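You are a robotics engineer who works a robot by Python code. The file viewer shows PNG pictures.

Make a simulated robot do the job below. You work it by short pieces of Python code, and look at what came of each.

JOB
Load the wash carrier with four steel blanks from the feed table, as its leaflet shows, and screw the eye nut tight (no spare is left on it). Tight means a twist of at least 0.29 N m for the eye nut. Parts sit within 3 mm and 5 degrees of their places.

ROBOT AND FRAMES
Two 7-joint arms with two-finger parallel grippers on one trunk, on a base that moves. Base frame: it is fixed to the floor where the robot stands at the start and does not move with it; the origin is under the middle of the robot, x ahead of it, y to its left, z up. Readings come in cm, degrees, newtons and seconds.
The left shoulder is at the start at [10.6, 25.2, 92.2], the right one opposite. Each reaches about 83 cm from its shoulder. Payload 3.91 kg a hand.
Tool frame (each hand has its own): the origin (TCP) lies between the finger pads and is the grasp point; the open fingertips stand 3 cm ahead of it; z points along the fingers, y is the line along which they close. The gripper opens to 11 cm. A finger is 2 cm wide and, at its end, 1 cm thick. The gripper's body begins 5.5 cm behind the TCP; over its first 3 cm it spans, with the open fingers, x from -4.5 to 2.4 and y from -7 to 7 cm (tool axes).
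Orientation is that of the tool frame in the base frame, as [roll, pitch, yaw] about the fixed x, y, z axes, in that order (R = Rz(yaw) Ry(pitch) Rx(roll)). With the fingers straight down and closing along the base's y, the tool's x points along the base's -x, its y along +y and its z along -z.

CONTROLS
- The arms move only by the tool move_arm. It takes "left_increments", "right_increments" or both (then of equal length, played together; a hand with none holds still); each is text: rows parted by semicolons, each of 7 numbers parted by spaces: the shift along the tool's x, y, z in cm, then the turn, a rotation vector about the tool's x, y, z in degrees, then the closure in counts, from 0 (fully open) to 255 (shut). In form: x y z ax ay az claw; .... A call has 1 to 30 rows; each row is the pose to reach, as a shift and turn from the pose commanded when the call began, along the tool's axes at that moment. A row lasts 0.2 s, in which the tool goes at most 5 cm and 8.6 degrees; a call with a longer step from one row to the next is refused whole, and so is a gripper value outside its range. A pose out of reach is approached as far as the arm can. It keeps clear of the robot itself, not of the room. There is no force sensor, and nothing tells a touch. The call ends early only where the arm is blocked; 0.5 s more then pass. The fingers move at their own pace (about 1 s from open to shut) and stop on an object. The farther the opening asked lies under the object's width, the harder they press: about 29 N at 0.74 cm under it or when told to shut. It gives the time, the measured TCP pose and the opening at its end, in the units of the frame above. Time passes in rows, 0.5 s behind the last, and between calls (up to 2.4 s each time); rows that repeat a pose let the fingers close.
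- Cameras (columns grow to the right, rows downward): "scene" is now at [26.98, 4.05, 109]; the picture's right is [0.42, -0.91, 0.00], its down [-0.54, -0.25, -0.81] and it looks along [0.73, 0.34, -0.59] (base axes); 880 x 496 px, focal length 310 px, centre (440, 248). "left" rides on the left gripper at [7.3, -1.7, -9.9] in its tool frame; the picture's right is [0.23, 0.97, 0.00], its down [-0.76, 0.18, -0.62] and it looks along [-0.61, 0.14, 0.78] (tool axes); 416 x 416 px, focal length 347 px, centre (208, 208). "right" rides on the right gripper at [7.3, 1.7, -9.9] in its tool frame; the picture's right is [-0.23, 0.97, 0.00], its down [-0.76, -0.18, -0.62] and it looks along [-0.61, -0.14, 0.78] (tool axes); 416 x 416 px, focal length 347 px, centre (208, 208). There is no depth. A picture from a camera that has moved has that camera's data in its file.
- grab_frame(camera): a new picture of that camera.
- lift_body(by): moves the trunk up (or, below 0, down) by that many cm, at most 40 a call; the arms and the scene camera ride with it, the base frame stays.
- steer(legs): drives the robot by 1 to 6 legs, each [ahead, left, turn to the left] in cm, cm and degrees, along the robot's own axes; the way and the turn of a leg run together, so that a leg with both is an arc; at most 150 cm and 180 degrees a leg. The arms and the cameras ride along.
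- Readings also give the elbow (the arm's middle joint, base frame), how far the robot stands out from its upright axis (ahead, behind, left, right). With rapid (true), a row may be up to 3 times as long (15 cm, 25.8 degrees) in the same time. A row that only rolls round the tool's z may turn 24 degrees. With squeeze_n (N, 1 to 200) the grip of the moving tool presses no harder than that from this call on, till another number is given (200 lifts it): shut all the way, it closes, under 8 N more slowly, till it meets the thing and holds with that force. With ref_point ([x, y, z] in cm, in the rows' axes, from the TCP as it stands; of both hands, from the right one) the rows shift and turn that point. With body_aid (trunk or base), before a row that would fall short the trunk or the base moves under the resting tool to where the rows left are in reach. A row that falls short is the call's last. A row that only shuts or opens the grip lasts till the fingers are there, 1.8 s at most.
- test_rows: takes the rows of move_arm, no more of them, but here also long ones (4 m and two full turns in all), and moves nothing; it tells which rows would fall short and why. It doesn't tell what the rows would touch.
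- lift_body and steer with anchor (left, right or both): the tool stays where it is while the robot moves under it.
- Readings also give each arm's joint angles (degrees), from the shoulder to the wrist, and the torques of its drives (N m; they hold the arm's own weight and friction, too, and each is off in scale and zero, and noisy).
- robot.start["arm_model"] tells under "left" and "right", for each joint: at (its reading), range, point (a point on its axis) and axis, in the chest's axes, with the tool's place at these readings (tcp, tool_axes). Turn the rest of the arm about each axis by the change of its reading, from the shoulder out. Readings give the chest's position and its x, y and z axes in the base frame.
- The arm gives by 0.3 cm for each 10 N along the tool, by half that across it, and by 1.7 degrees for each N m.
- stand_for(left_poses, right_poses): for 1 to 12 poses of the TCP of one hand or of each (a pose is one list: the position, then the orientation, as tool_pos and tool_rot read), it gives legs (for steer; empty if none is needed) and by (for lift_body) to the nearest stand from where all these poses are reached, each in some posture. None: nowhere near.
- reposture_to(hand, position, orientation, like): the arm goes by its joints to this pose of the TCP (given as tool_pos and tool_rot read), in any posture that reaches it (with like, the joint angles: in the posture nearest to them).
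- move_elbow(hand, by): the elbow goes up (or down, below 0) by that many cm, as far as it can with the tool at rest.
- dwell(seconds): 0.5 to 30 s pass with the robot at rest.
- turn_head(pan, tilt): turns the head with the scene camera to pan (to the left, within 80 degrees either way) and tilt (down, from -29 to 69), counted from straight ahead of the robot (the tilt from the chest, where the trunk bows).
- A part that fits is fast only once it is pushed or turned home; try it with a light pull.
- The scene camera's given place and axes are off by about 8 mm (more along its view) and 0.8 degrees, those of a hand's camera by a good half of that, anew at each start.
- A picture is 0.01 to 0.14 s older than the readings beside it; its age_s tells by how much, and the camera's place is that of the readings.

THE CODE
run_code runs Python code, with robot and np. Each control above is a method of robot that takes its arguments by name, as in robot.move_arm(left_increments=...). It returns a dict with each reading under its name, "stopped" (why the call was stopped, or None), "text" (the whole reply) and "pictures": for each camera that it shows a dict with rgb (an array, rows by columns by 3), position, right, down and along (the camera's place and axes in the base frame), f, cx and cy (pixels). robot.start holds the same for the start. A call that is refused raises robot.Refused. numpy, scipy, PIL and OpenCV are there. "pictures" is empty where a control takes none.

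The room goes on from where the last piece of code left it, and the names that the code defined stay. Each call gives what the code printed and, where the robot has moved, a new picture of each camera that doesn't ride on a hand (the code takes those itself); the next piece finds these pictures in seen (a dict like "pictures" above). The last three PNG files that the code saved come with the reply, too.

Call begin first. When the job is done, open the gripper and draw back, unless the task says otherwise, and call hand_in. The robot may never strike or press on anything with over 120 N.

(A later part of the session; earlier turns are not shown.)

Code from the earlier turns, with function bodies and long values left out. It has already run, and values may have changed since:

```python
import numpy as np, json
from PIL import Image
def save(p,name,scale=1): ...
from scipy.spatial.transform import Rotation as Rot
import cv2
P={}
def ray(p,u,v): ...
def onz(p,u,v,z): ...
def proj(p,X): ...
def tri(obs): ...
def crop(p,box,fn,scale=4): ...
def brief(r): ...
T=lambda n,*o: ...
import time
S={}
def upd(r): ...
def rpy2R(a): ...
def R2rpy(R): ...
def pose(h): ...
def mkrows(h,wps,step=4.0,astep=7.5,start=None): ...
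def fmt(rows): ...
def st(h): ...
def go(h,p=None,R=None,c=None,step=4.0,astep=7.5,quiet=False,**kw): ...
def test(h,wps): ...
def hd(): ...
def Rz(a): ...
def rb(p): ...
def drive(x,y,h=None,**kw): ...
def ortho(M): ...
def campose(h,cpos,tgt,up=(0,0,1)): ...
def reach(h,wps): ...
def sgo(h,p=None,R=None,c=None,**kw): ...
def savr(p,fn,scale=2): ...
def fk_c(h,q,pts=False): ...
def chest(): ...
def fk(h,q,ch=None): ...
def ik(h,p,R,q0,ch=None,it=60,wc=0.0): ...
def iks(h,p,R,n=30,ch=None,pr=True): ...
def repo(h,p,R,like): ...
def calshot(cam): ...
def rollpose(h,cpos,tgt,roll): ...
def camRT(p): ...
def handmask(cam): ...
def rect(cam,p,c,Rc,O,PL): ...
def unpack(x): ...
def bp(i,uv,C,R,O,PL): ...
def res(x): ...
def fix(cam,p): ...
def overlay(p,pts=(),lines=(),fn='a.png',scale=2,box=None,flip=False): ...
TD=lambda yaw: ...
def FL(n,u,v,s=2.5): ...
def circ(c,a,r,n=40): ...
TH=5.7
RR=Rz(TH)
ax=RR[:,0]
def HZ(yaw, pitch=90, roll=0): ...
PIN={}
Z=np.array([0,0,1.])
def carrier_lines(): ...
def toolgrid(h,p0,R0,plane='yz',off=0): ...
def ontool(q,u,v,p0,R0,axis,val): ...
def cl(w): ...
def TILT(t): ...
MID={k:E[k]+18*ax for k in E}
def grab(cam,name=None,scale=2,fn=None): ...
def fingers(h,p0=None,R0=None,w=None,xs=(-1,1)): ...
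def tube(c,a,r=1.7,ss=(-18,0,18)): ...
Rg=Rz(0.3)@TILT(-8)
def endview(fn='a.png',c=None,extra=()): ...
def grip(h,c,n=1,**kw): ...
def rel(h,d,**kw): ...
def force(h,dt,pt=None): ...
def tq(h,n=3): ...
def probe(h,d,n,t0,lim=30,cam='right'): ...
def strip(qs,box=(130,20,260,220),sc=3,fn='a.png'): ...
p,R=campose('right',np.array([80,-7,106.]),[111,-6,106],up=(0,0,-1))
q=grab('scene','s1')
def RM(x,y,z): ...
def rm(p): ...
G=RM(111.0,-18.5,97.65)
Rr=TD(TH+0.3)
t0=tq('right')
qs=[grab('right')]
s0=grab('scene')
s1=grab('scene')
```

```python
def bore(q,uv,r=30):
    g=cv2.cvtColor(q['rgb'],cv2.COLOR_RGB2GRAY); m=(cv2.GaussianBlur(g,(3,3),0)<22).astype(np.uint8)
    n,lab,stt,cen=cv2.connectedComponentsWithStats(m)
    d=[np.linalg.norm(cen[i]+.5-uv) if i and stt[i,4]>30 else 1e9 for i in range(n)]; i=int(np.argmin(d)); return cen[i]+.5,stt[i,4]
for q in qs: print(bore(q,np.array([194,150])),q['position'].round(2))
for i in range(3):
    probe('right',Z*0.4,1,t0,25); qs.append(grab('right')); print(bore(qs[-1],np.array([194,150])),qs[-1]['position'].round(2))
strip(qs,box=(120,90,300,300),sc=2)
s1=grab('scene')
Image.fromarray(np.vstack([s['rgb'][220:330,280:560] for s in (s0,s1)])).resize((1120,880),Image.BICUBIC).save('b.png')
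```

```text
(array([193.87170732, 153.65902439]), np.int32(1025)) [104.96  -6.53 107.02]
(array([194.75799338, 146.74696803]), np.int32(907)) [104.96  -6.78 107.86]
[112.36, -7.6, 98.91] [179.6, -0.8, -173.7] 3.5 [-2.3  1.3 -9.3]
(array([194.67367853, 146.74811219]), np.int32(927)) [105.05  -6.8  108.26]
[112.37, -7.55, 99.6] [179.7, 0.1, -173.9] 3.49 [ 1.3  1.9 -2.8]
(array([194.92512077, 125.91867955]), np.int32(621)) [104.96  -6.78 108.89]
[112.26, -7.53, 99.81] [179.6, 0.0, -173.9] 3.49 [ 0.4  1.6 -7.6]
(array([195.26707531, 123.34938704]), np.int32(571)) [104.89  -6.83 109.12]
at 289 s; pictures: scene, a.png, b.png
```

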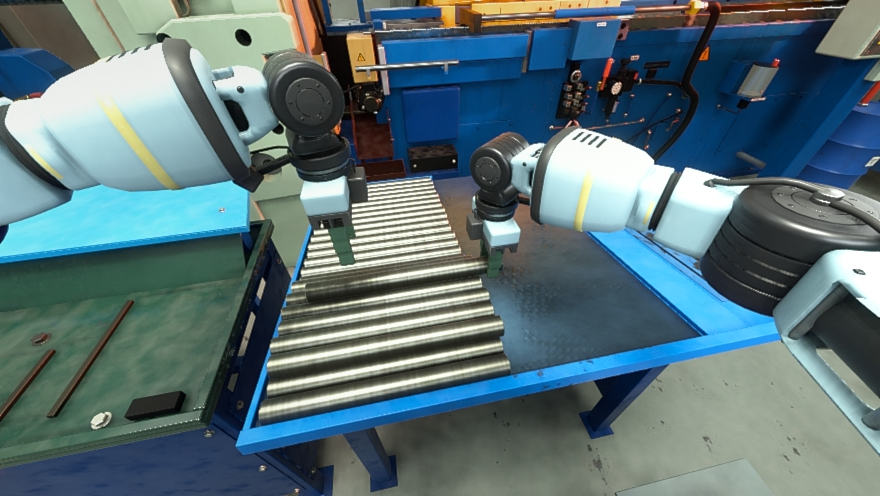

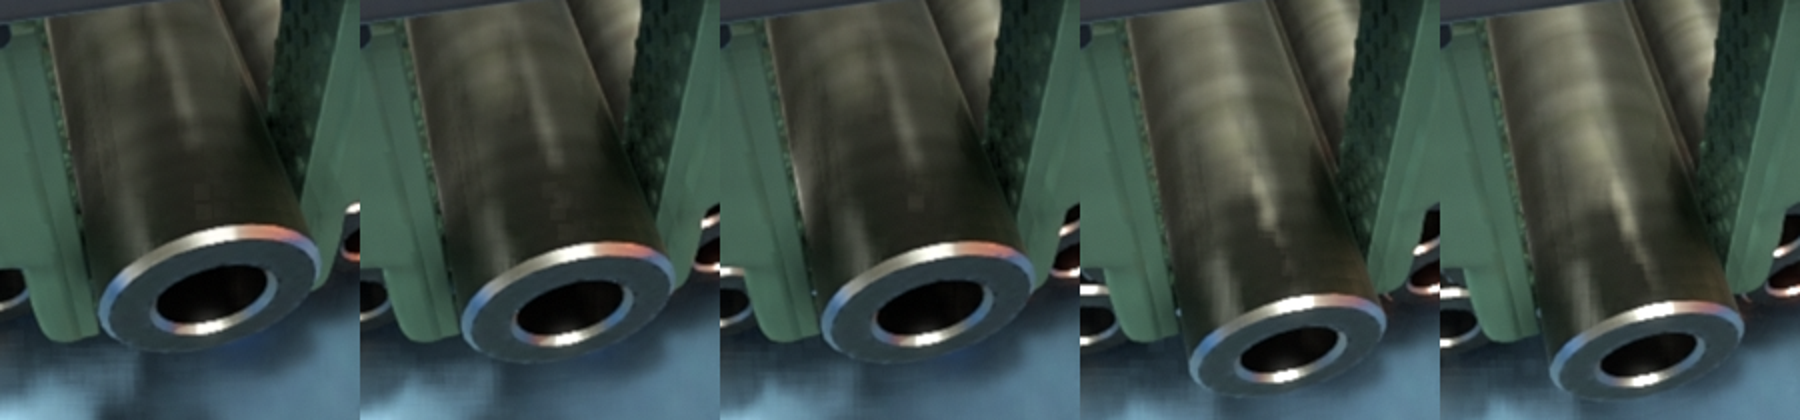

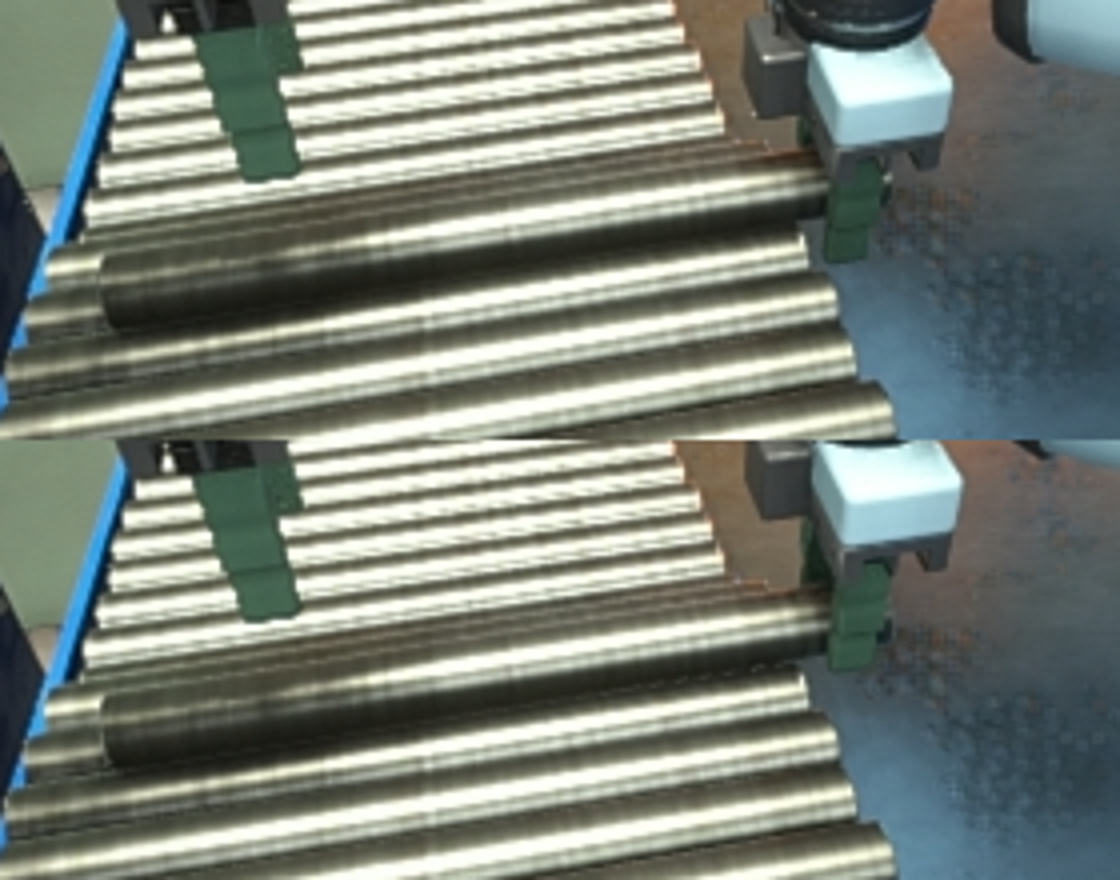

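```python
def sliptest(c,wait,n=7,d=-0.2):
    grip('right',cl(5.0))
    sgo('right',G+[0,0,1.5],Rr,step=1.5,quiet=True)
    t0=tq('right',2)
    grip('right',c,2)
    if wait: upd(robot.dwell(seconds=wait))
    for i in range(n):
        rel('right',Z*d,quiet=True); f=force('right',np.array(S['right_joint torques'])-t0); q=grab('right')
        print(q['position'][2].round(2),S['right_opening'],f.round(1),bore(q,np.array([194,135]))[0].round(1))
        if np.linalg.norm(f)>35: break
sliptest(255,0); sliptest(255,20); sliptest(cl(2.6),0)
grip('right',cl(5.0))
```

```text
right [112.3, -7.55, 99.97] [179.9, 0.1, -173.9] open 5.06 q [102.0, 13.6, -93.0, 63.7, 89.5, -85.7, -51.0] elb [92.71, 15.9, 121.42] stopped None
right [112.39, -7.37, 99.21] [-179.9, 0.0, -173.9] open 3.49 q [101.2, 13.9, -93.1, 64.4, 88.8, -84.9, -50.4] elb [92.43, 16.36, 121.19] stopped None
108.65 3.49 [ 0.1 -2.4  3.9] [194.6 128.2]
108.64 3.49 [-0.6 -1.3  7.7] [194.6 128.4]
108.39 3.48 [-0.6 -1.   8. ] [194.3 130.2]
108.07 3.48 [-0.6 -1.1  8.1] [194.  132.2]
108.01 3.48 [ 0.7 -1.8  7.5] [193.9 135.6]
107.77 3.48 [ 0.8 -1.8  7.8] [193.8 139. ]
107.72 3.43 [-1.4  0.1 10. ] [193.9 139.9]
right [112.38, -7.31, 97.91] [-179.9, 0.1, -174.1] open 5.04 q [100.0, 13.7, -93.4, 63.9, 88.0, -84.0, -50.6] elb [92.71, 16.26, 120.41] stopped None
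right [112.27, -7.35, 98.98] [-179.9, 0.1, -174.1] open 3.48 q [100.7, 13.9, -92.7, 64.1, 88.2, -85.0, -50.6] elb [92.5, 16.22, 120.56] stopped None
108.2 3.48 [-2.5  2.1  3.3] [195.  135.9]
108.2 3.48 [-1.4  2.   6.7] [195.1 135.9]
108.04 3.47 [-0.9  1.4  7.6] [194.8 137.2]
107.89 3.46 [-0.3 -0.9  6.4] [194.4 138.5]
107.77 3.49 [-1.2  0.8  7.6] [194.2 140.7]
107.75 3.49 [-2.5  2.2 11.4] [194.1 140.9]
107.74 3.49 [-1.4  1.9 14.3] [194.1 141. ]
right [112.49, -7.37, 97.79] [179.8, -0.3, -174.1] open 5.08 q [99.6, 13.1, -93.1, 62.9, 87.5, -84.5, -51.0] elb [93.08, 16.32, 119.95] stopped None
right [112.1, -7.44, 99.06] [179.9, 0.2, -173.9] open 3.47 q [101.4, 14.0, -93.7, 64.1, 89.4, -84.6, -50.8] elb [92.47, 16.13, 120.96] stopped None
108.36 3.47 [-1.   1.4  6.1] [196.4 138.4]
108.2 3.46 [-0.6  0.7  5.9] [196.2 140.1]
108.11 3.5 [-1.2  1.1  7.4] [196.2 141. ]
107.96 3.51 [-1.1  1.4  7.4] [195.8 143.2]
107.88 3.51 [-0.1  1.3  7.5] [195.8 146.3]
107.87 3.51 [-0.1  1.8 10.3] [195.7 146.5]
107.87 3.51 [-0.6  1.9 13.8] [195.8 146.5]
right [112.01, -7.28, 97.67] [-179.8, 0.2, -174.0] open 5.08 q [100.2, 14.1, -94.0, 64.1, 88.4, -83.3, -50.8] elb [92.46, 16.44, 120.15] stopped None
at 330 s; pictures: scene
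```

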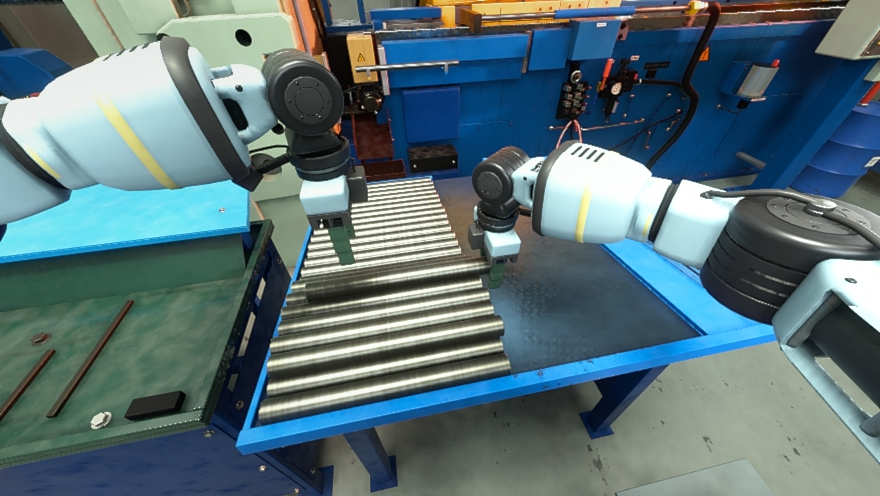

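```python
rel('right',[0,0,14])
sgo('right',RM(104,0,113),Rr)
sgo('left',RM(150,10,116),TD(-120))
P['m1']=grab('scene')
drive(142,52,-90)
upd(robot.turn_head(pan=10,tilt=42))
p=grab('scene','m2',2,'a.png')
save(P['base1'],'b.png',2)
```

```text
right [112.18, -7.5, 111.48] [-179.9, 0.2, -174.0] open 5.08 q [111.5, 13.9, -88.3, 63.4, 94.7, -95.7, -51.2] elb [92.52, 16.54, 127.18] stopped None
right [103.42, 10.57, 113.18] [-179.8, -0.2, -174.1] open 5.08 q [113.6, 45.2, -84.8, 115.5, 100.7, -97.8, -29.7] elb [76.7, 25.52, 127.49] stopped None
left hand would fall short: row 2 (row 2: joint 4 at its end (1 is at the shoulder); short by 3.5 cm and 6.0 degrees; the last pose is in reach with the trunk moved by -10.0 cm; with body_aid the robot looks for a place from which the rows are in reach)
Traceback (most recent call last):
  File "code48", line 4, in <module>
    sgo('left',RM(150,10,116),TD(-120))
    ~~~^^^^^^^^^^^^^^^^^^^^^^^^^^^^^^^^
  File "code10", line 11, in sgo
    if not reach(h,[(p,R)]): raise Exception('unreachable')
                             ^^^^^^^^^^^^^^^^^^^^^^^^^^^^^^
Exception: unreachable
at 333 s; pictures: scene
```

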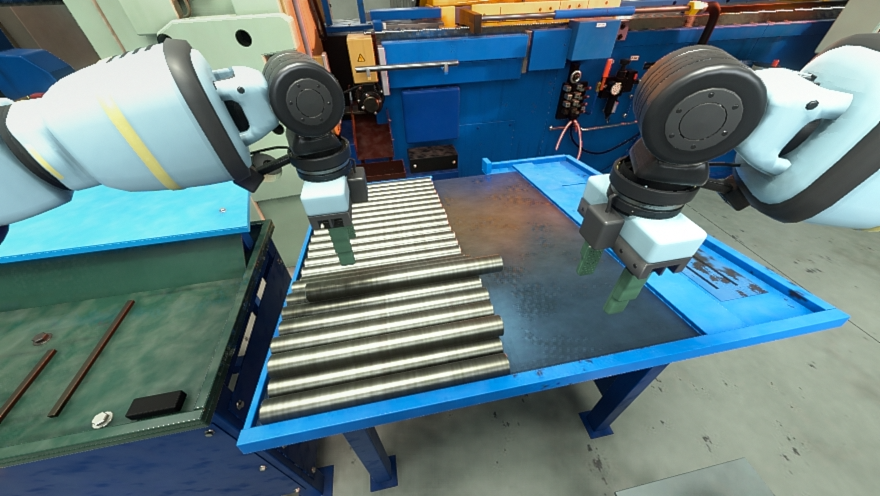

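```python
sgo('left',RM(150,-8,118),TD(-130))
P['m1']=grab('scene'); crop('m1',(100,140,400,496),'b.png',4)
drive(152,54,-88)
upd(robot.turn_head(pan=0,tilt=42))
p=grab('scene','m2',2,'a.png')
```

```text
left [150.12, 6.81, 117.95] [180.0, 0.0, 50.0] open 4.89 q [126.0, 57.7, -91.0, 114.2, 107.7, -100.9, 23.0] elb [175.48, 23.04, 130.4] stopped None
at [152.09, 53.75, -88.3] None
at 339 s; pictures: scene, b.png, a.png
```

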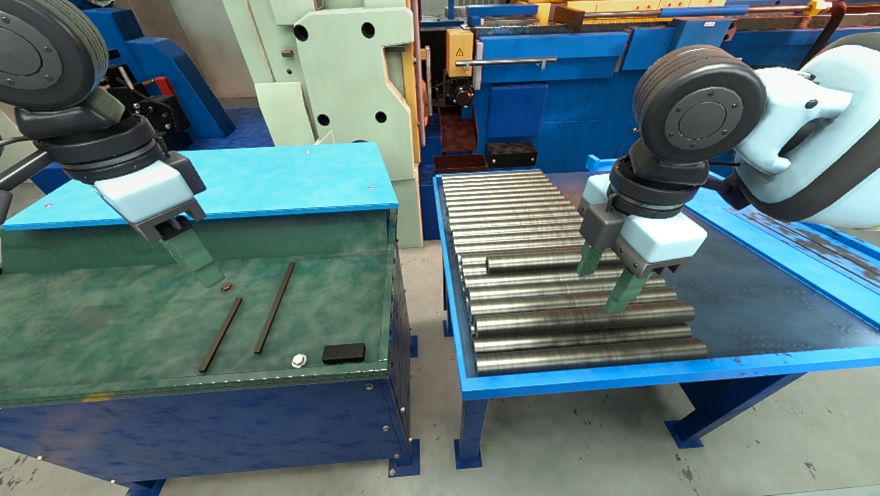

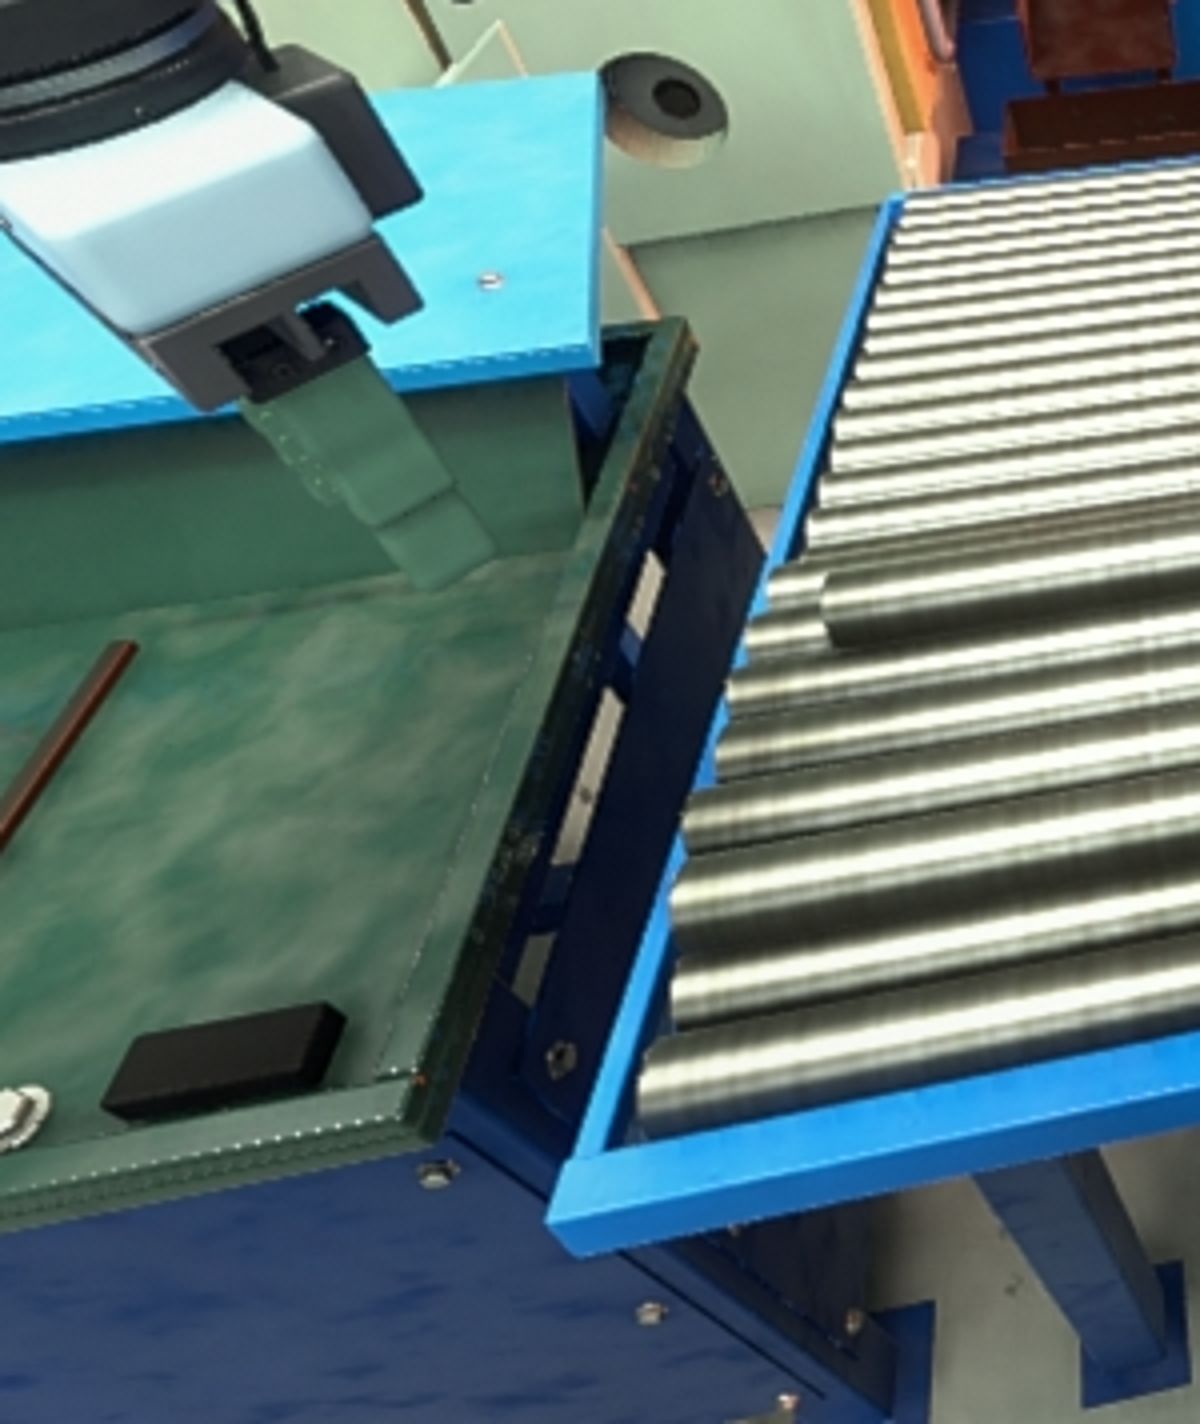

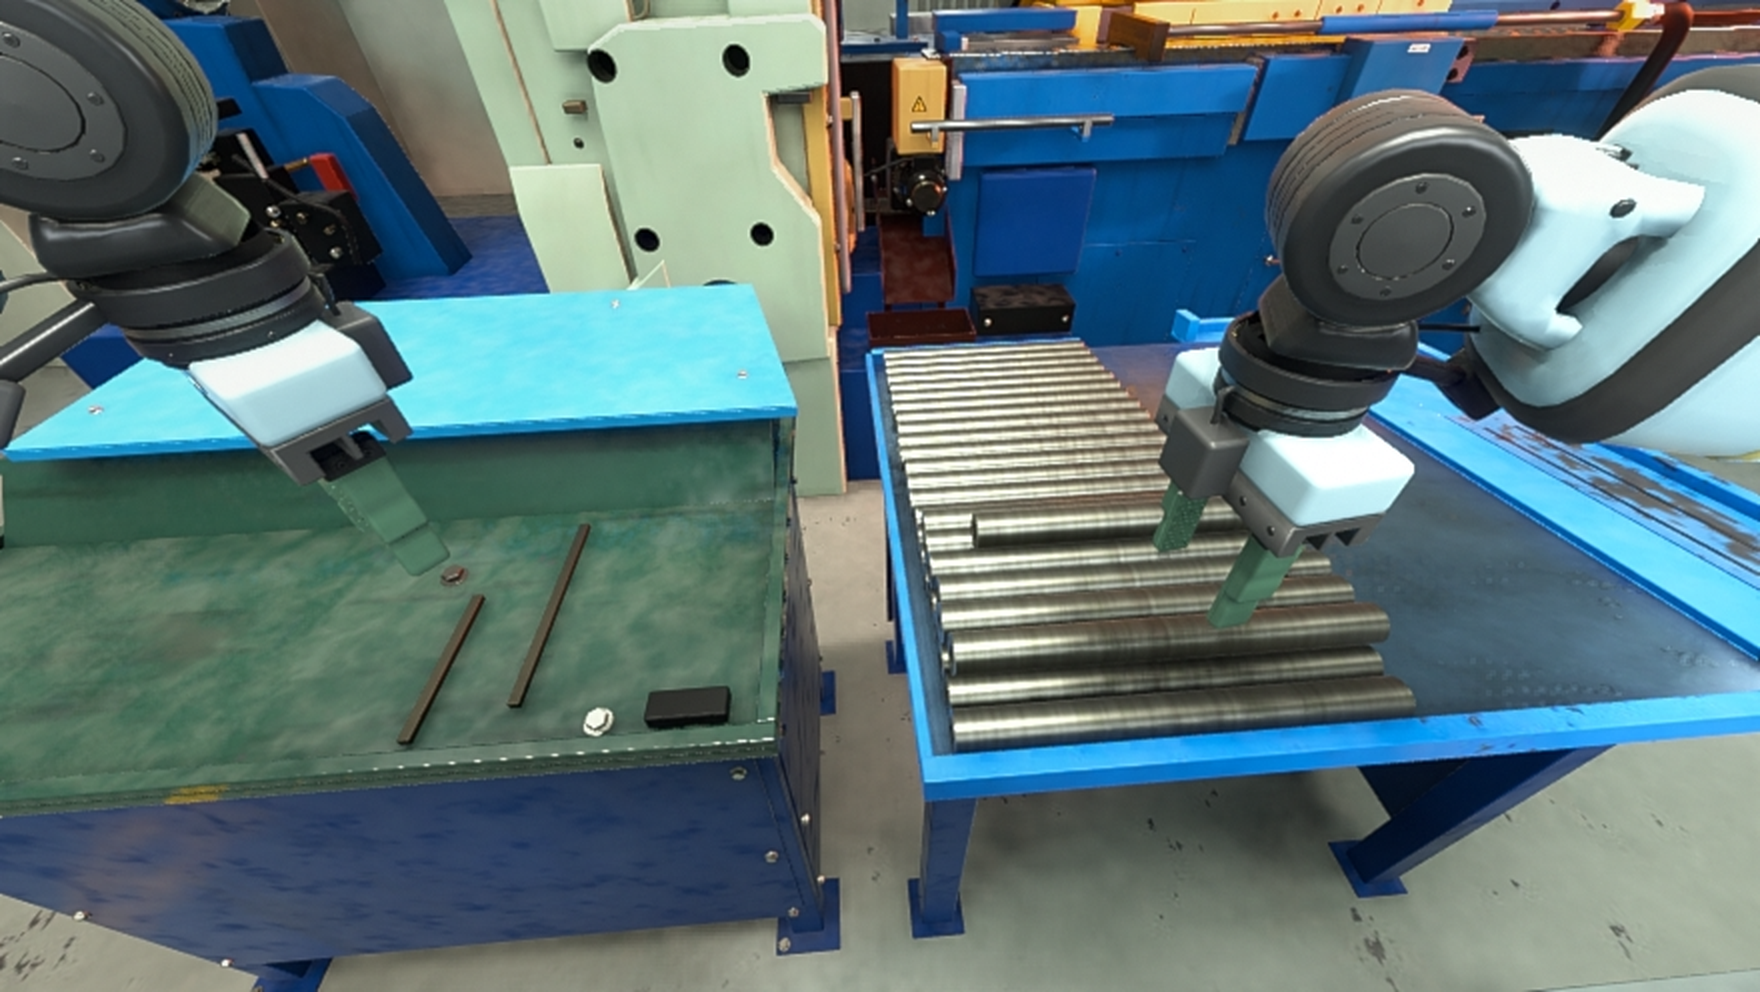

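```python
def TR(n,*o):
    X,e=tri(o); print(n,rm(X).round(1),np.abs(e).max())
m1=lambda u,v:('m1',100+u/4,140+v/4); m2=lambda u,v:('m2',u/2,v/2)
TR('feed front-left top',m1(547,1221),m2(923,783),('f1',293,322))
TR('feed front-left bottom',m1(575,1256),m2(926,801),('f1',296,335))
TR('end rail at front rail',m1(575,1162),m2(920,757))
TR('end rail far',m1(884,203),m2(866,353))
TR('green front-right top',m1(420,1078),m2(776,722),('f1',253,328))
TR('blue board front-right',m1(597,345),m2(797,406),('f1',269,196))
TR('block top',m1(328,1003),m2(729,687))
TR('ramp foot',m1(575,548),m2(774,500))
TR('T end',m1(828,608),m2(975,532))
```

```text
feed front-left top [152.    3.4  94.9] 2.1
feed front-left bottom [152.1   3.9  92.4] 0.7
end rail at front rail [152.2   1.2  93.6] 0.6
end rail far [152.5 -81.3  82.2] 0.4
green front-right top [165.   -7.9  83.6] 1.0
blue board front-right [162.9 -46.2  94.7] 0.6
block top [169.8 -11.6  84.6] 0.1
ramp foot [167.1 -40.1  83.8] 0.0
T end [144.8 -18.2  98.1] 1.0
at 339 s; pictures: none, as the robot has not moved
```

```python
def chest_at(x,y,h,z):
    cx=np.interp(z,[93.55,118.25,123.3],[9.2,3.2,1.1]); pit=np.interp(z,[93.55,118.25,123.3],[40,23,15])
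    return np.array([x,y,0])+Rz(h)@[cx,0,z],Rz(h)@Rot.from_euler('y',pit,degrees=True).as_matrix()
ZT=-3.75
def cradleR(al,lam,rho):
    a,l,r=np.radians([al,lam,rho])
    u=np.array([np.cos(a)*np.cos(l),np.cos(a)*np.sin(l),np.sin(a)]); z0=np.array([-np.sin(a)*np.cos(l),-np.sin(a)*np.sin(l),np.cos(a)]); n=np.array([-np.sin(l),np.cos(l),0])
    z=np.cos(r)*z0-np.sin(r)*n
    return np.array([u,np.cross(z,u),z]).T
def cradle(end,al,lam,rho,s=18):
    R=cradleR(al,lam,rho); return np.array(end)+s*R[:,0]-ZT*R[:,2],R
def epath(pin,lam,r0=45):
    L=[cradle(pin+[8,0,25],0,lam,r0),cradle(pin+[4,0,8],10,lam,r0)]
    for al,dz in [(15,-.5),(30,-.7),(45,-1),(60,-1.2),(75,-2),(90,-6)]:
        L.append(cradle(pin+[0,0,dz],al,lam,r0*np.clip((70-al)/55,0,1)))
    p,R=L[-1]; L.append((p-R[:,2]*10,R))
    return L
def follow(h,L,q,ch,wc=6):
    out=[]
    for p,R in L:
        q,e,m=ik(h,p,R,q,ch,it=35,wc=wc); out.append((q,e,m,fk(h,q,ch)[2]))
    return out
t=time.time(); best=[]
L=epath(PIN['NL'],TH)
for (x,y,h) in [(125,75,-175),(125,85,-160),(120,90,-145),(112,92,-130),(130,75,-160),(122,80,-145),(115,70,-175)]:
    for z in (95,105,115):
        ch=chest_at(x,y,h,z)
        for q0,m,_ in iks('left',*L[2],n=6,ch=ch,pr=False)[:3]:
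            o=follow('left',L[2:],q0,ch); o2=follow('left',L[1::-1],q0,ch)
            oo=o2[::-1]+o
            if max(a[1] for a in oo)<0.2:
                best.append((min(a[2] for a in oo),(x,y,h,z),oo))
best.sort(key=lambda b:-b[0]); print(time.time()-t)
for b in best[:14]: print(round(b[0]),b[1],b[2][0][0].round(),b[2][2][0].round(),b[2][-2][0].round(),'elb',b[2][2][3][3][0].round(),b[2][-2][3][3][0].round())
```

```text
25.452178239822388
23 (112, 92, -130, 95) [ 56.  27. -29. 121. -95. -70. -20.] [  58.   19.  -46.   82. -109.  -81.   -2.] [ 98.  35. -74.  85. -74.  -6. -41.] elb [124.  53.  64.] [121.  38.  80.]
22 (112, 92, -130, 105) [  48.   28.  -36.  104. -103.  -79.   -3.] [  59.   10.  -53.   46. -108.  -93.   19.] [  96.   26.  -96.   64. -109.  -26.    4.] elb [118.  55.  75.] [117.  41.  90.]
20 (125, 85, -160, 105) [  26.   21.   -9.  116. -114.  -81.  -13.] [  41.   14.  -22.   63. -117.  -95.    6.] [ 60.  44. -44.  85. -77. -15. -51.] elb [121.  49.  72.] [121.  33.  82.]
20 (120, 90, -145, 95) [ 48.  26. -17. 124. -99. -71. -25.] [  51.   20.  -33.   85. -111.  -83.   -6.] [ 95.  46. -72.  91. -50. -15. -62.] elb [124.  50.  63.] [121.  33.  81.]
17 (120, 90, -145, 105) [  41.   29.  -27.  108. -104.  -85.   -9.] [  55.   15.  -46.   51. -105.  -98.   12.] [ 85.  37. -78.  70. -99. -20. -15.] elb [119.  51.  75.] [119.  37.  87.]
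15 (122, 80, -145, 95) [  48.   17.  -31.  129. -111.  -75.  -36.] [  48.   13.  -40.   89. -117.  -88.  -15.] [ 90.  38. -69. 100. -29. -27. -91.] elb [125.  44.  62.] [120.  25.  77.]
14 (130, 75, -160, 95) [  45.   15.  -25.  130. -118.  -78.  -41.] [  45.   11.  -30.   88. -121.  -91.  -20.] [ 79.  43. -54. 103. -27. -34. -99.] elb [125.  41.  61.] [119.  22.  75.]
14 (125, 75, -175, 105) [   7.   11.   -1.  130. -126.  -86.  -17.] [  22.    8.   -7.   81. -126.  -98.   -1.] [ 29.  48. -20. 107. -57. -28. -78.] elb [122.  45.  71.] [120.  25.  81.]
13 (130, 75, -160, 95) [ 47.  19. -28. 130.  65.  82. 137.] [ 47.  14. -34.  88.  63.  95. 158.] [ 84.  45. -61. 103. 151.  36.  88.] elb [124.  39.  62.] [118.  21.  77.]
13 (130, 75, -160, 105) [  33.   13.  -24.  113. -123.  -87.  -23.] [  46.    4.  -30.   57. -121. -102.   -1.] [ 64.  33. -50.  85. -56. -22. -79.] elb [121.  44.  72.] [120.  28.  80.]
11 (125, 85, -160, 95) [  36.   23.   -4.  133. -105.  -71.  -30.] [  39.   19.  -18.   93. -116.  -84.  -11.] [ 74.  57. -50. 103. -34. -22. -83.] elb [125.  47.  62.] [121.  28.  79.]
9 (122, 80, -145, 95) [ 51.  22. -35. 129.  72.  80. 142.] [ 52.  16. -46.  89.  67.  92. 163.] [ 96.  40. -77. 100. 147.  30.  98.] elb [125.  42.  62.] [120.  24.  79.]
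6 (125, 85, -160, 95) [ 36.  30.  -8. 133.  78.  79. 148.] [ 41.  25. -25.  93.  70.  91. 166.] [ 79.  59. -57. 103. 142.  24. 104.] elb [125.  44.  63.] [120.  27.  80.]
4 (115, 70, -175, 105) [ -14.    4.   -6.  140. -137.  -93.   -9.] [   6.    3.   -7.   92. -133. -102.    1.] [  8.  46. -13. 124. -65. -34. -81.] elb [121.  44.  73.] [118.  22.  81.]
at 339 s; pictures: none, as the robot has not moved
```

```python
def Hpick(y,z,pit=8,x=160.):
    R=cradleR(0,TH,90-pit); return RM(x,y,z)-ZT*R[:,2],R
TUB={'T':(-18.45,97.66),'S1':(-5.8,96.35),'S2':(-9.28,95.88),'S3':(-12.76,95.38)}
for (x,y,h,z) in [(146,50,-90,118),(143,52,-85,118),(143,52,-85,112),(140,52,-80,118)]:
    ch=chest_at(x,y,h,z); print((x,y,h,z))
    for k in ('T','S1'):
        q,e,m=ik('left',*Hpick(*TUB[k]),[40,25,-25,110,-100,-50,0],ch,wc=8); print('  L',k,q.round(),round(e,2),round(m),fk('left',q,ch)[2][3][0].round())
        for xx in (106,141):
            R=Rot.from_rotvec(-ax*np.radians(20)).as_matrix()@TD(TH)
            q,e,m=ik('right',RM(xx,*TUB[k])-2.6*R[:,2],R,[105,20,-90,70,90,-85,-50],ch,wc=8); print('  R',k,xx,q.round(),round(e,2),round(m),fk('right',q,ch)[2][3][0].round())
```

```text
(146, 50, -90, 118)
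  L T [ 35.  14. -34. 112. -58. -47. -25.] 0.0 32 [178.  36.  86.]
  R T 106 [106.  62. -80.  95.  78. -77. -62.] 0.0 38 [ 93.  27. 116.]
  R T 141 [116.  20. -92.  98.  73. -82. -17.] 0.0 33 [112.  13. 119.]
  L S1 [ 16.  16. -39. 129. -72. -50. -24.] 0.0 15 [178.  47.  85.]
  R S1 106 [101.  83. -78. 122.  77. -74. -55.] 0.0 22 [ 88.  38. 116.]
  R S1 141 [119.  25. -97. 125.  72. -85.   6.] 0.0 19 [110.  14. 120.]
(143, 52, -85, 118)
  L T [ 41.  14. -36. 106. -55. -42. -23.] 0.0 37 [176.  37.  87.]
  R T 106 [106.  66. -80.  98.  77. -77. -58.] 0.0 38 [ 91.  26. 116.]
  R T 141 [116.  21. -92.  95.  73. -83. -16.] 0.0 32 [112.  12. 119.]
  L S1 [ 22.  16. -38. 125. -65. -46. -25.] 0.0 19 [176.  48.  85.]
  R S1 106 [100.  85. -77. 125.  76. -75. -50.] 0.0 19 [ 86.  36. 117.]
  R S1 141 [119.  25. -97. 122.  72. -85.   8.] 0.0 22 [110.  13. 120.]
(143, 52, -85, 112)
  L T [ 48.  14. -35. 115. -43. -49. -36.] 0.0 29 [176.  34.  81.]
  R T 106 [117.  67. -77. 100.  81. -85. -58.] 0.0 30 [ 90.  25. 112.]
  R T 141 [127.  22. -90.  97.  80. -87. -15.] 0.0 28 [112.  11. 116.]
  L S1 [ 29.  15. -38. 135. -54. -52. -40.] 0.0 9 [176.  45.  78.]
  R S1 106 [109.  87. -71. 126.  84. -84. -51.] 0.0 18 [ 86.  36. 111.]
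  R S1 141 [131.  25. -93. 123.  82. -88.   8.] 0.0 21 [110.  12. 118.]
(140, 52, -80, 118)
  L T [ 45.  14. -38. 102. -52. -39. -22.] 0.0 37 [174.  38.  88.]
  R T 106 [105.  72. -79. 104.  76. -78. -53.] 0.0 37 [ 88.  24. 116.]
  R T 141 [117.  23. -93.  97.  73. -84. -11.] 0.0 31 [111.  10. 119.]
  L S1 [ 24.  18. -38. 124. -60. -42. -25.] 0.0 20 [175.  50.  85.]
  R S1 106 [ 99.  91. -77. 130.  75. -75. -44.] 0.0 14 [ 84.  34. 117.]
  R S1 141 [120.  25. -98. 122.  73. -86.  13.] 0.0 22 [110.  10. 121.]
at 339 s; pictures: none, as the robot has not moved
```

```python
drive(146,78,-85)
r=upd(robot.lift_body(by=-4)); print(S['chest position']); st('left'); st('right')
p,R=Hpick(5,104,x=165); p=p+[0,22,0]
q,e,m=ik('left',p,R,[30,15,-36,118,-60,-45,-25],wc=8); print(q.round(),e,m)
p,R=Hpick(-10,104,x=165); p=p+[0,24,0]
q,e,m=ik('left',p,R,[30,15,-36,118,-60,-45,-25],wc=8); print(q.round(),e,m,p)
repo('left',p,R,q)
```

```text
at [146.17, 78.15, -85.1] None
[146.27, 74.78, 119.16]
left [177.24, 40.41, 114.17] [-179.9, 0.1, 59.9] open 4.89 q [110.4, 56.5, -60.9, 118.2, 103.6, -114.8, 29.4] elb [199.77, 57.03, 119.48] stopped None
right [130.68, 35.76, 109.2] [179.9, 0.1, -163.8] open 5.08 q [100.6, 41.4, -58.7, 119.5, 94.9, -115.0, -24.1] elb [103.71, 42.51, 114.69] stopped None
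[ 15.  20. -41. 144. -60. -55. -38.] 0.36552508570193387 0.0
[ 35.  19. -36. 125. -46. -52. -35.] 3.849128447024017e-06 18.94120348231513 [165.54619095  26.74205892 104.52189913]
left [165.4, 26.8, 104.59] [82.0, 0.1, 5.7] open 4.89 q [90.7, 40.9, -99.8, 125.4, -35.0, -90.0, 9.5] elb [193.35, 51.81, 108.18] stopped None
at 347 s; pictures: scene
```

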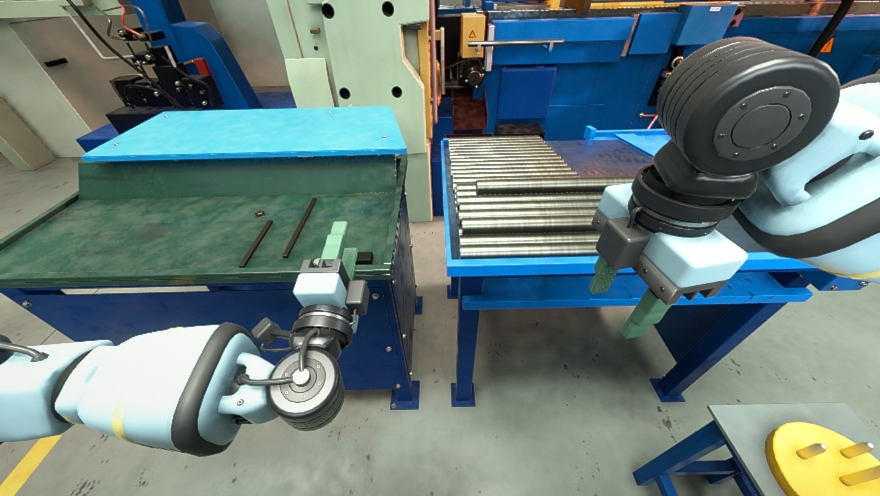

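```python
upd(robot.move_elbow(hand='left',by=-16)); st('left')
RP=Rot.from_rotvec(-ax*np.radians(15)).as_matrix()@TD(TH)
sgo('right',pose('right')[0]+[-8,-5,2],RP,c=255)
drive(144,54)
st('left')
sgo('right',RM(104,-18.45,106)-2.6*RP[:,2],RP)
sgo('right',RM(105,-18.45,97.66)-2.7*RP[:,2],RP,step=2)
q=grab('right','p1'); savr(q,'a.png',2)
```

```text
left [165.4, 26.75, 104.7] [82.0, 0.1, 5.7] open 4.89 q [45.4, 29.7, -48.6, 125.1, -45.9, -62.8, -22.2] elb [187.25, 62.4, 91.83] stopped None
right [122.74, 30.7, 111.16] [-164.7, -0.2, -174.5] open 0.01 q [108.4, 58.1, -65.2, 121.2, 86.4, -102.6, -29.8] elb [96.35, 48.04, 118.55] stopped None
at [144.24, 53.68, -85.1] None
left [163.55, 2.51, 104.5] [82.1, 0.1, 5.7] open 4.89 q [44.8, 29.4, -48.2, 125.1, -46.1, -62.3, -22.3] elb [185.06, 38.82, 91.63] stopped None
right [105.31, -7.2, 108.62] [-165.0, 0.0, -174.3] open 0.01 q [105.8, 60.1, -66.6, 84.4, 79.4, -94.0, -68.7] elb [93.57, 25.09, 117.9] stopped None
right [106.09, -7.13, 100.15] [-165.0, 0.0, -174.3] open 0.01 q [96.3, 61.0, -68.0, 87.4, 76.1, -84.4, -66.3] elb [93.18, 25.6, 114.61] stopped None
at 356 s; pictures: scene, a.png
```

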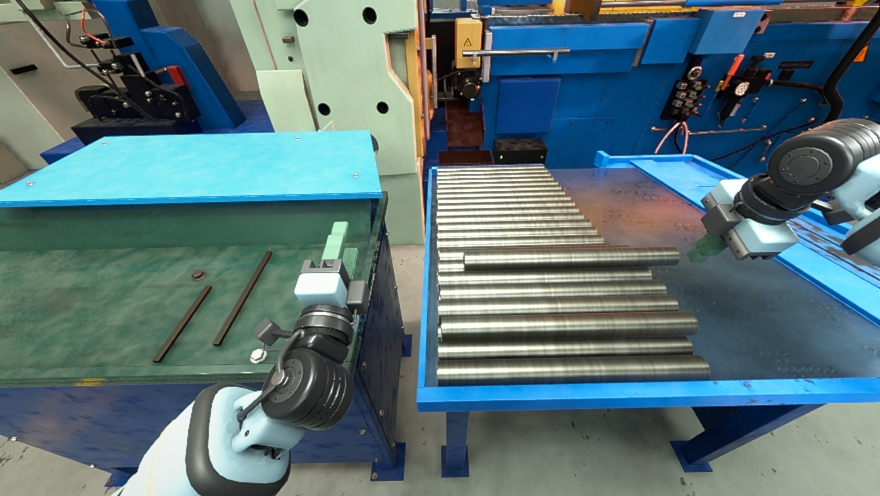

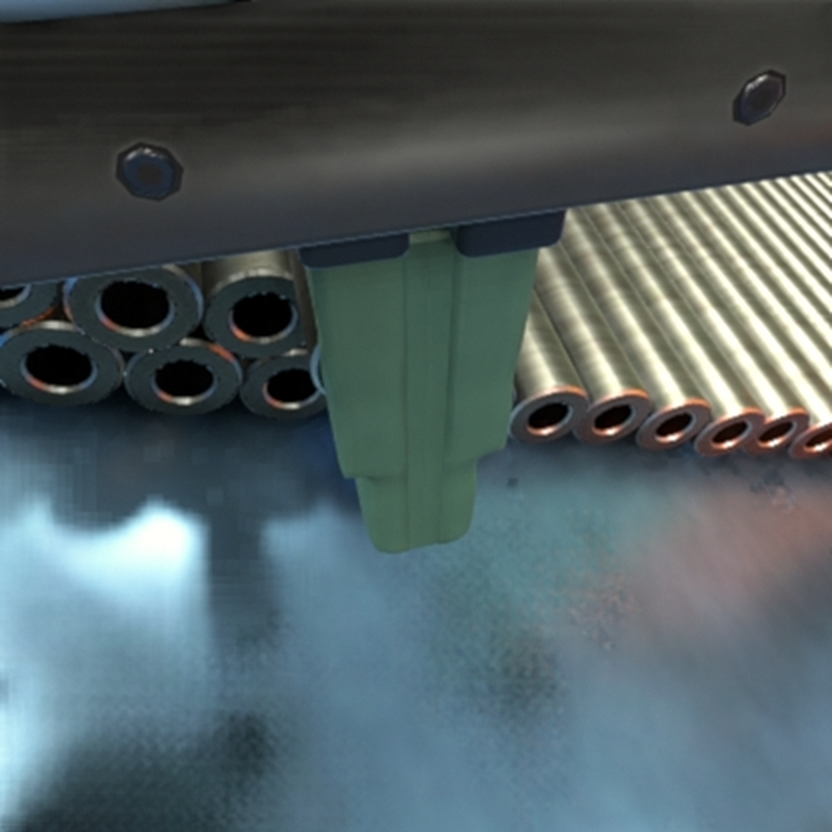

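```python
pH,RH=Hpick(*TUB['T'])
sgo('left',pH-RH[:,2]*11+[0,0,0.0],RH,c=cl(5.0))
def pusher(k,xend,**kw):
    return sgo('right',RM(xend-1,*TUB[k])-2.65*RP[:,2],RP,**kw)
t0=tq('right',2)
pusher('T',112,step=0.6); print(force('right',np.array(S['right_joint torques'])-t0).round(1))
pusher('T',127.5,step=0.8)
q=grab('left','p2'); save(q,'a.png',2)
crop(grab('scene','p3'),(230,180,730,440),'b.png',3)
```

```text
left [160.19, 4.52, 96.64] [82.1, 0.2, 5.8] open 5.08 q [37.4, 25.6, -53.8, 117.2, -62.6, -60.2, -11.5] elb [182.33, 41.62, 89.19] stopped None
right [112.38, -6.78, 100.09] [-165.0, -0.1, -174.3] open 0.01 q [97.5, 56.5, -70.2, 92.3, 74.3, -85.8, -56.9] elb [94.87, 23.8, 114.66] stopped None
[-2.4  0.8 -0.2]
right [127.57, -5.1, 100.32] [-165.0, -0.1, -174.4] open 0.01 q [98.9, 39.9, -72.3, 96.3, 69.3, -91.5, -37.6] elb [102.58, 17.95, 113.51] stopped None
at 365 s; pictures: scene, a.png, b.png
```

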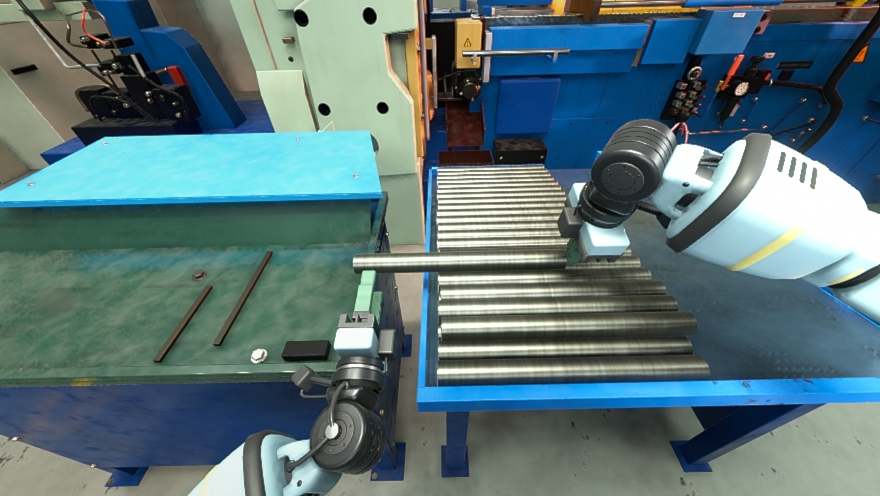

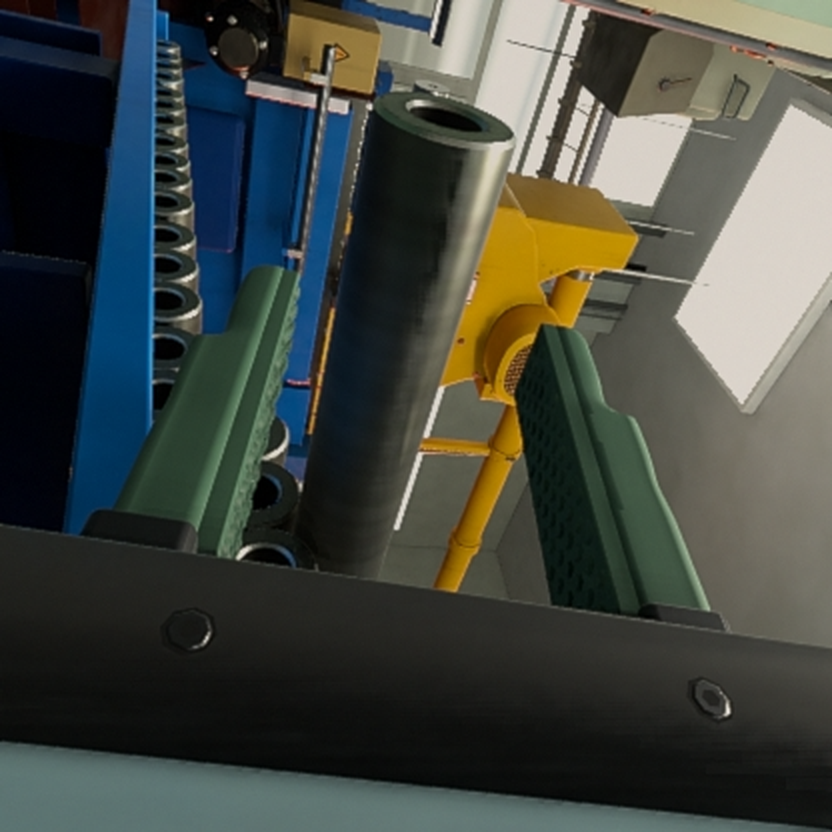

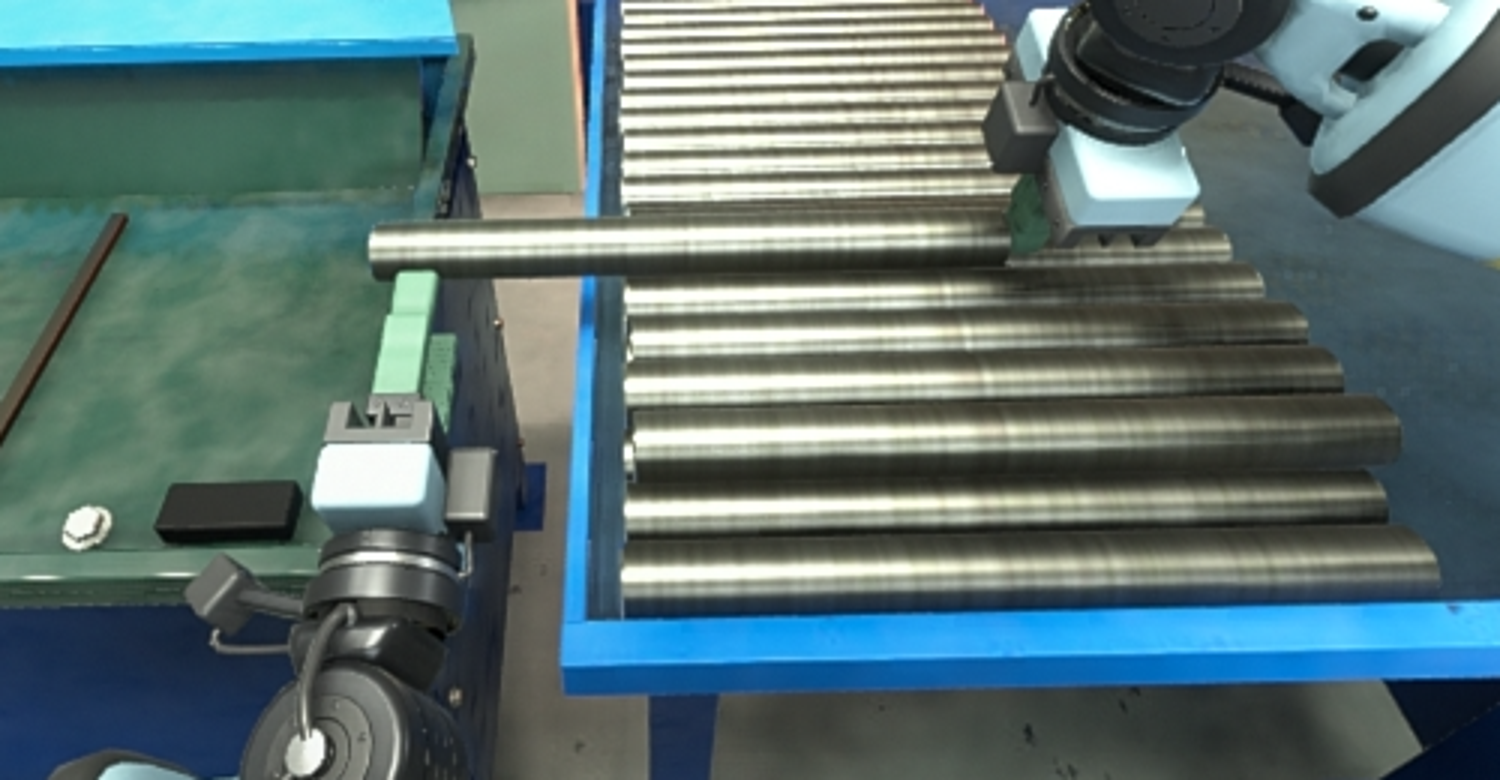

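```python
X,e=tri([('p2',443/2,119/2),('p3',230+374/3,180+252/3)]); print(rm(X).round(2),e)
def tube(c,a,r=1.75,ss=(-18,0,18)): return [circ(np.array(c)+s*np.array(a),a,r) for s in ss]
overlay(P['p2'],lines=tube(RM(145.5,*TUB['T']),ax,ss=(18,12,4)),fn='a.png',scale=2.5);
sgo('left',pH-RH[:,2]*4,RH,step=1.5)
q=grab('left','p4')
overlay(q,lines=tube(RM(145.5,*TUB['T']),ax,ss=(18,15)),fn='b.png',scale=2.5);
```

```text
[163.61 -18.5   97.6 ] [[2.2, -2.9], [0.9, 0.4]]
left [161.0, -2.03, 97.51] [82.1, -0.4, 5.8] open 5.08 q [44.6, 22.5, -50.6, 107.1, -57.7, -54.6, -10.9] elb [181.23, 37.47, 90.23] stopped None
at 367 s; pictures: scene, a.png, b.png
```

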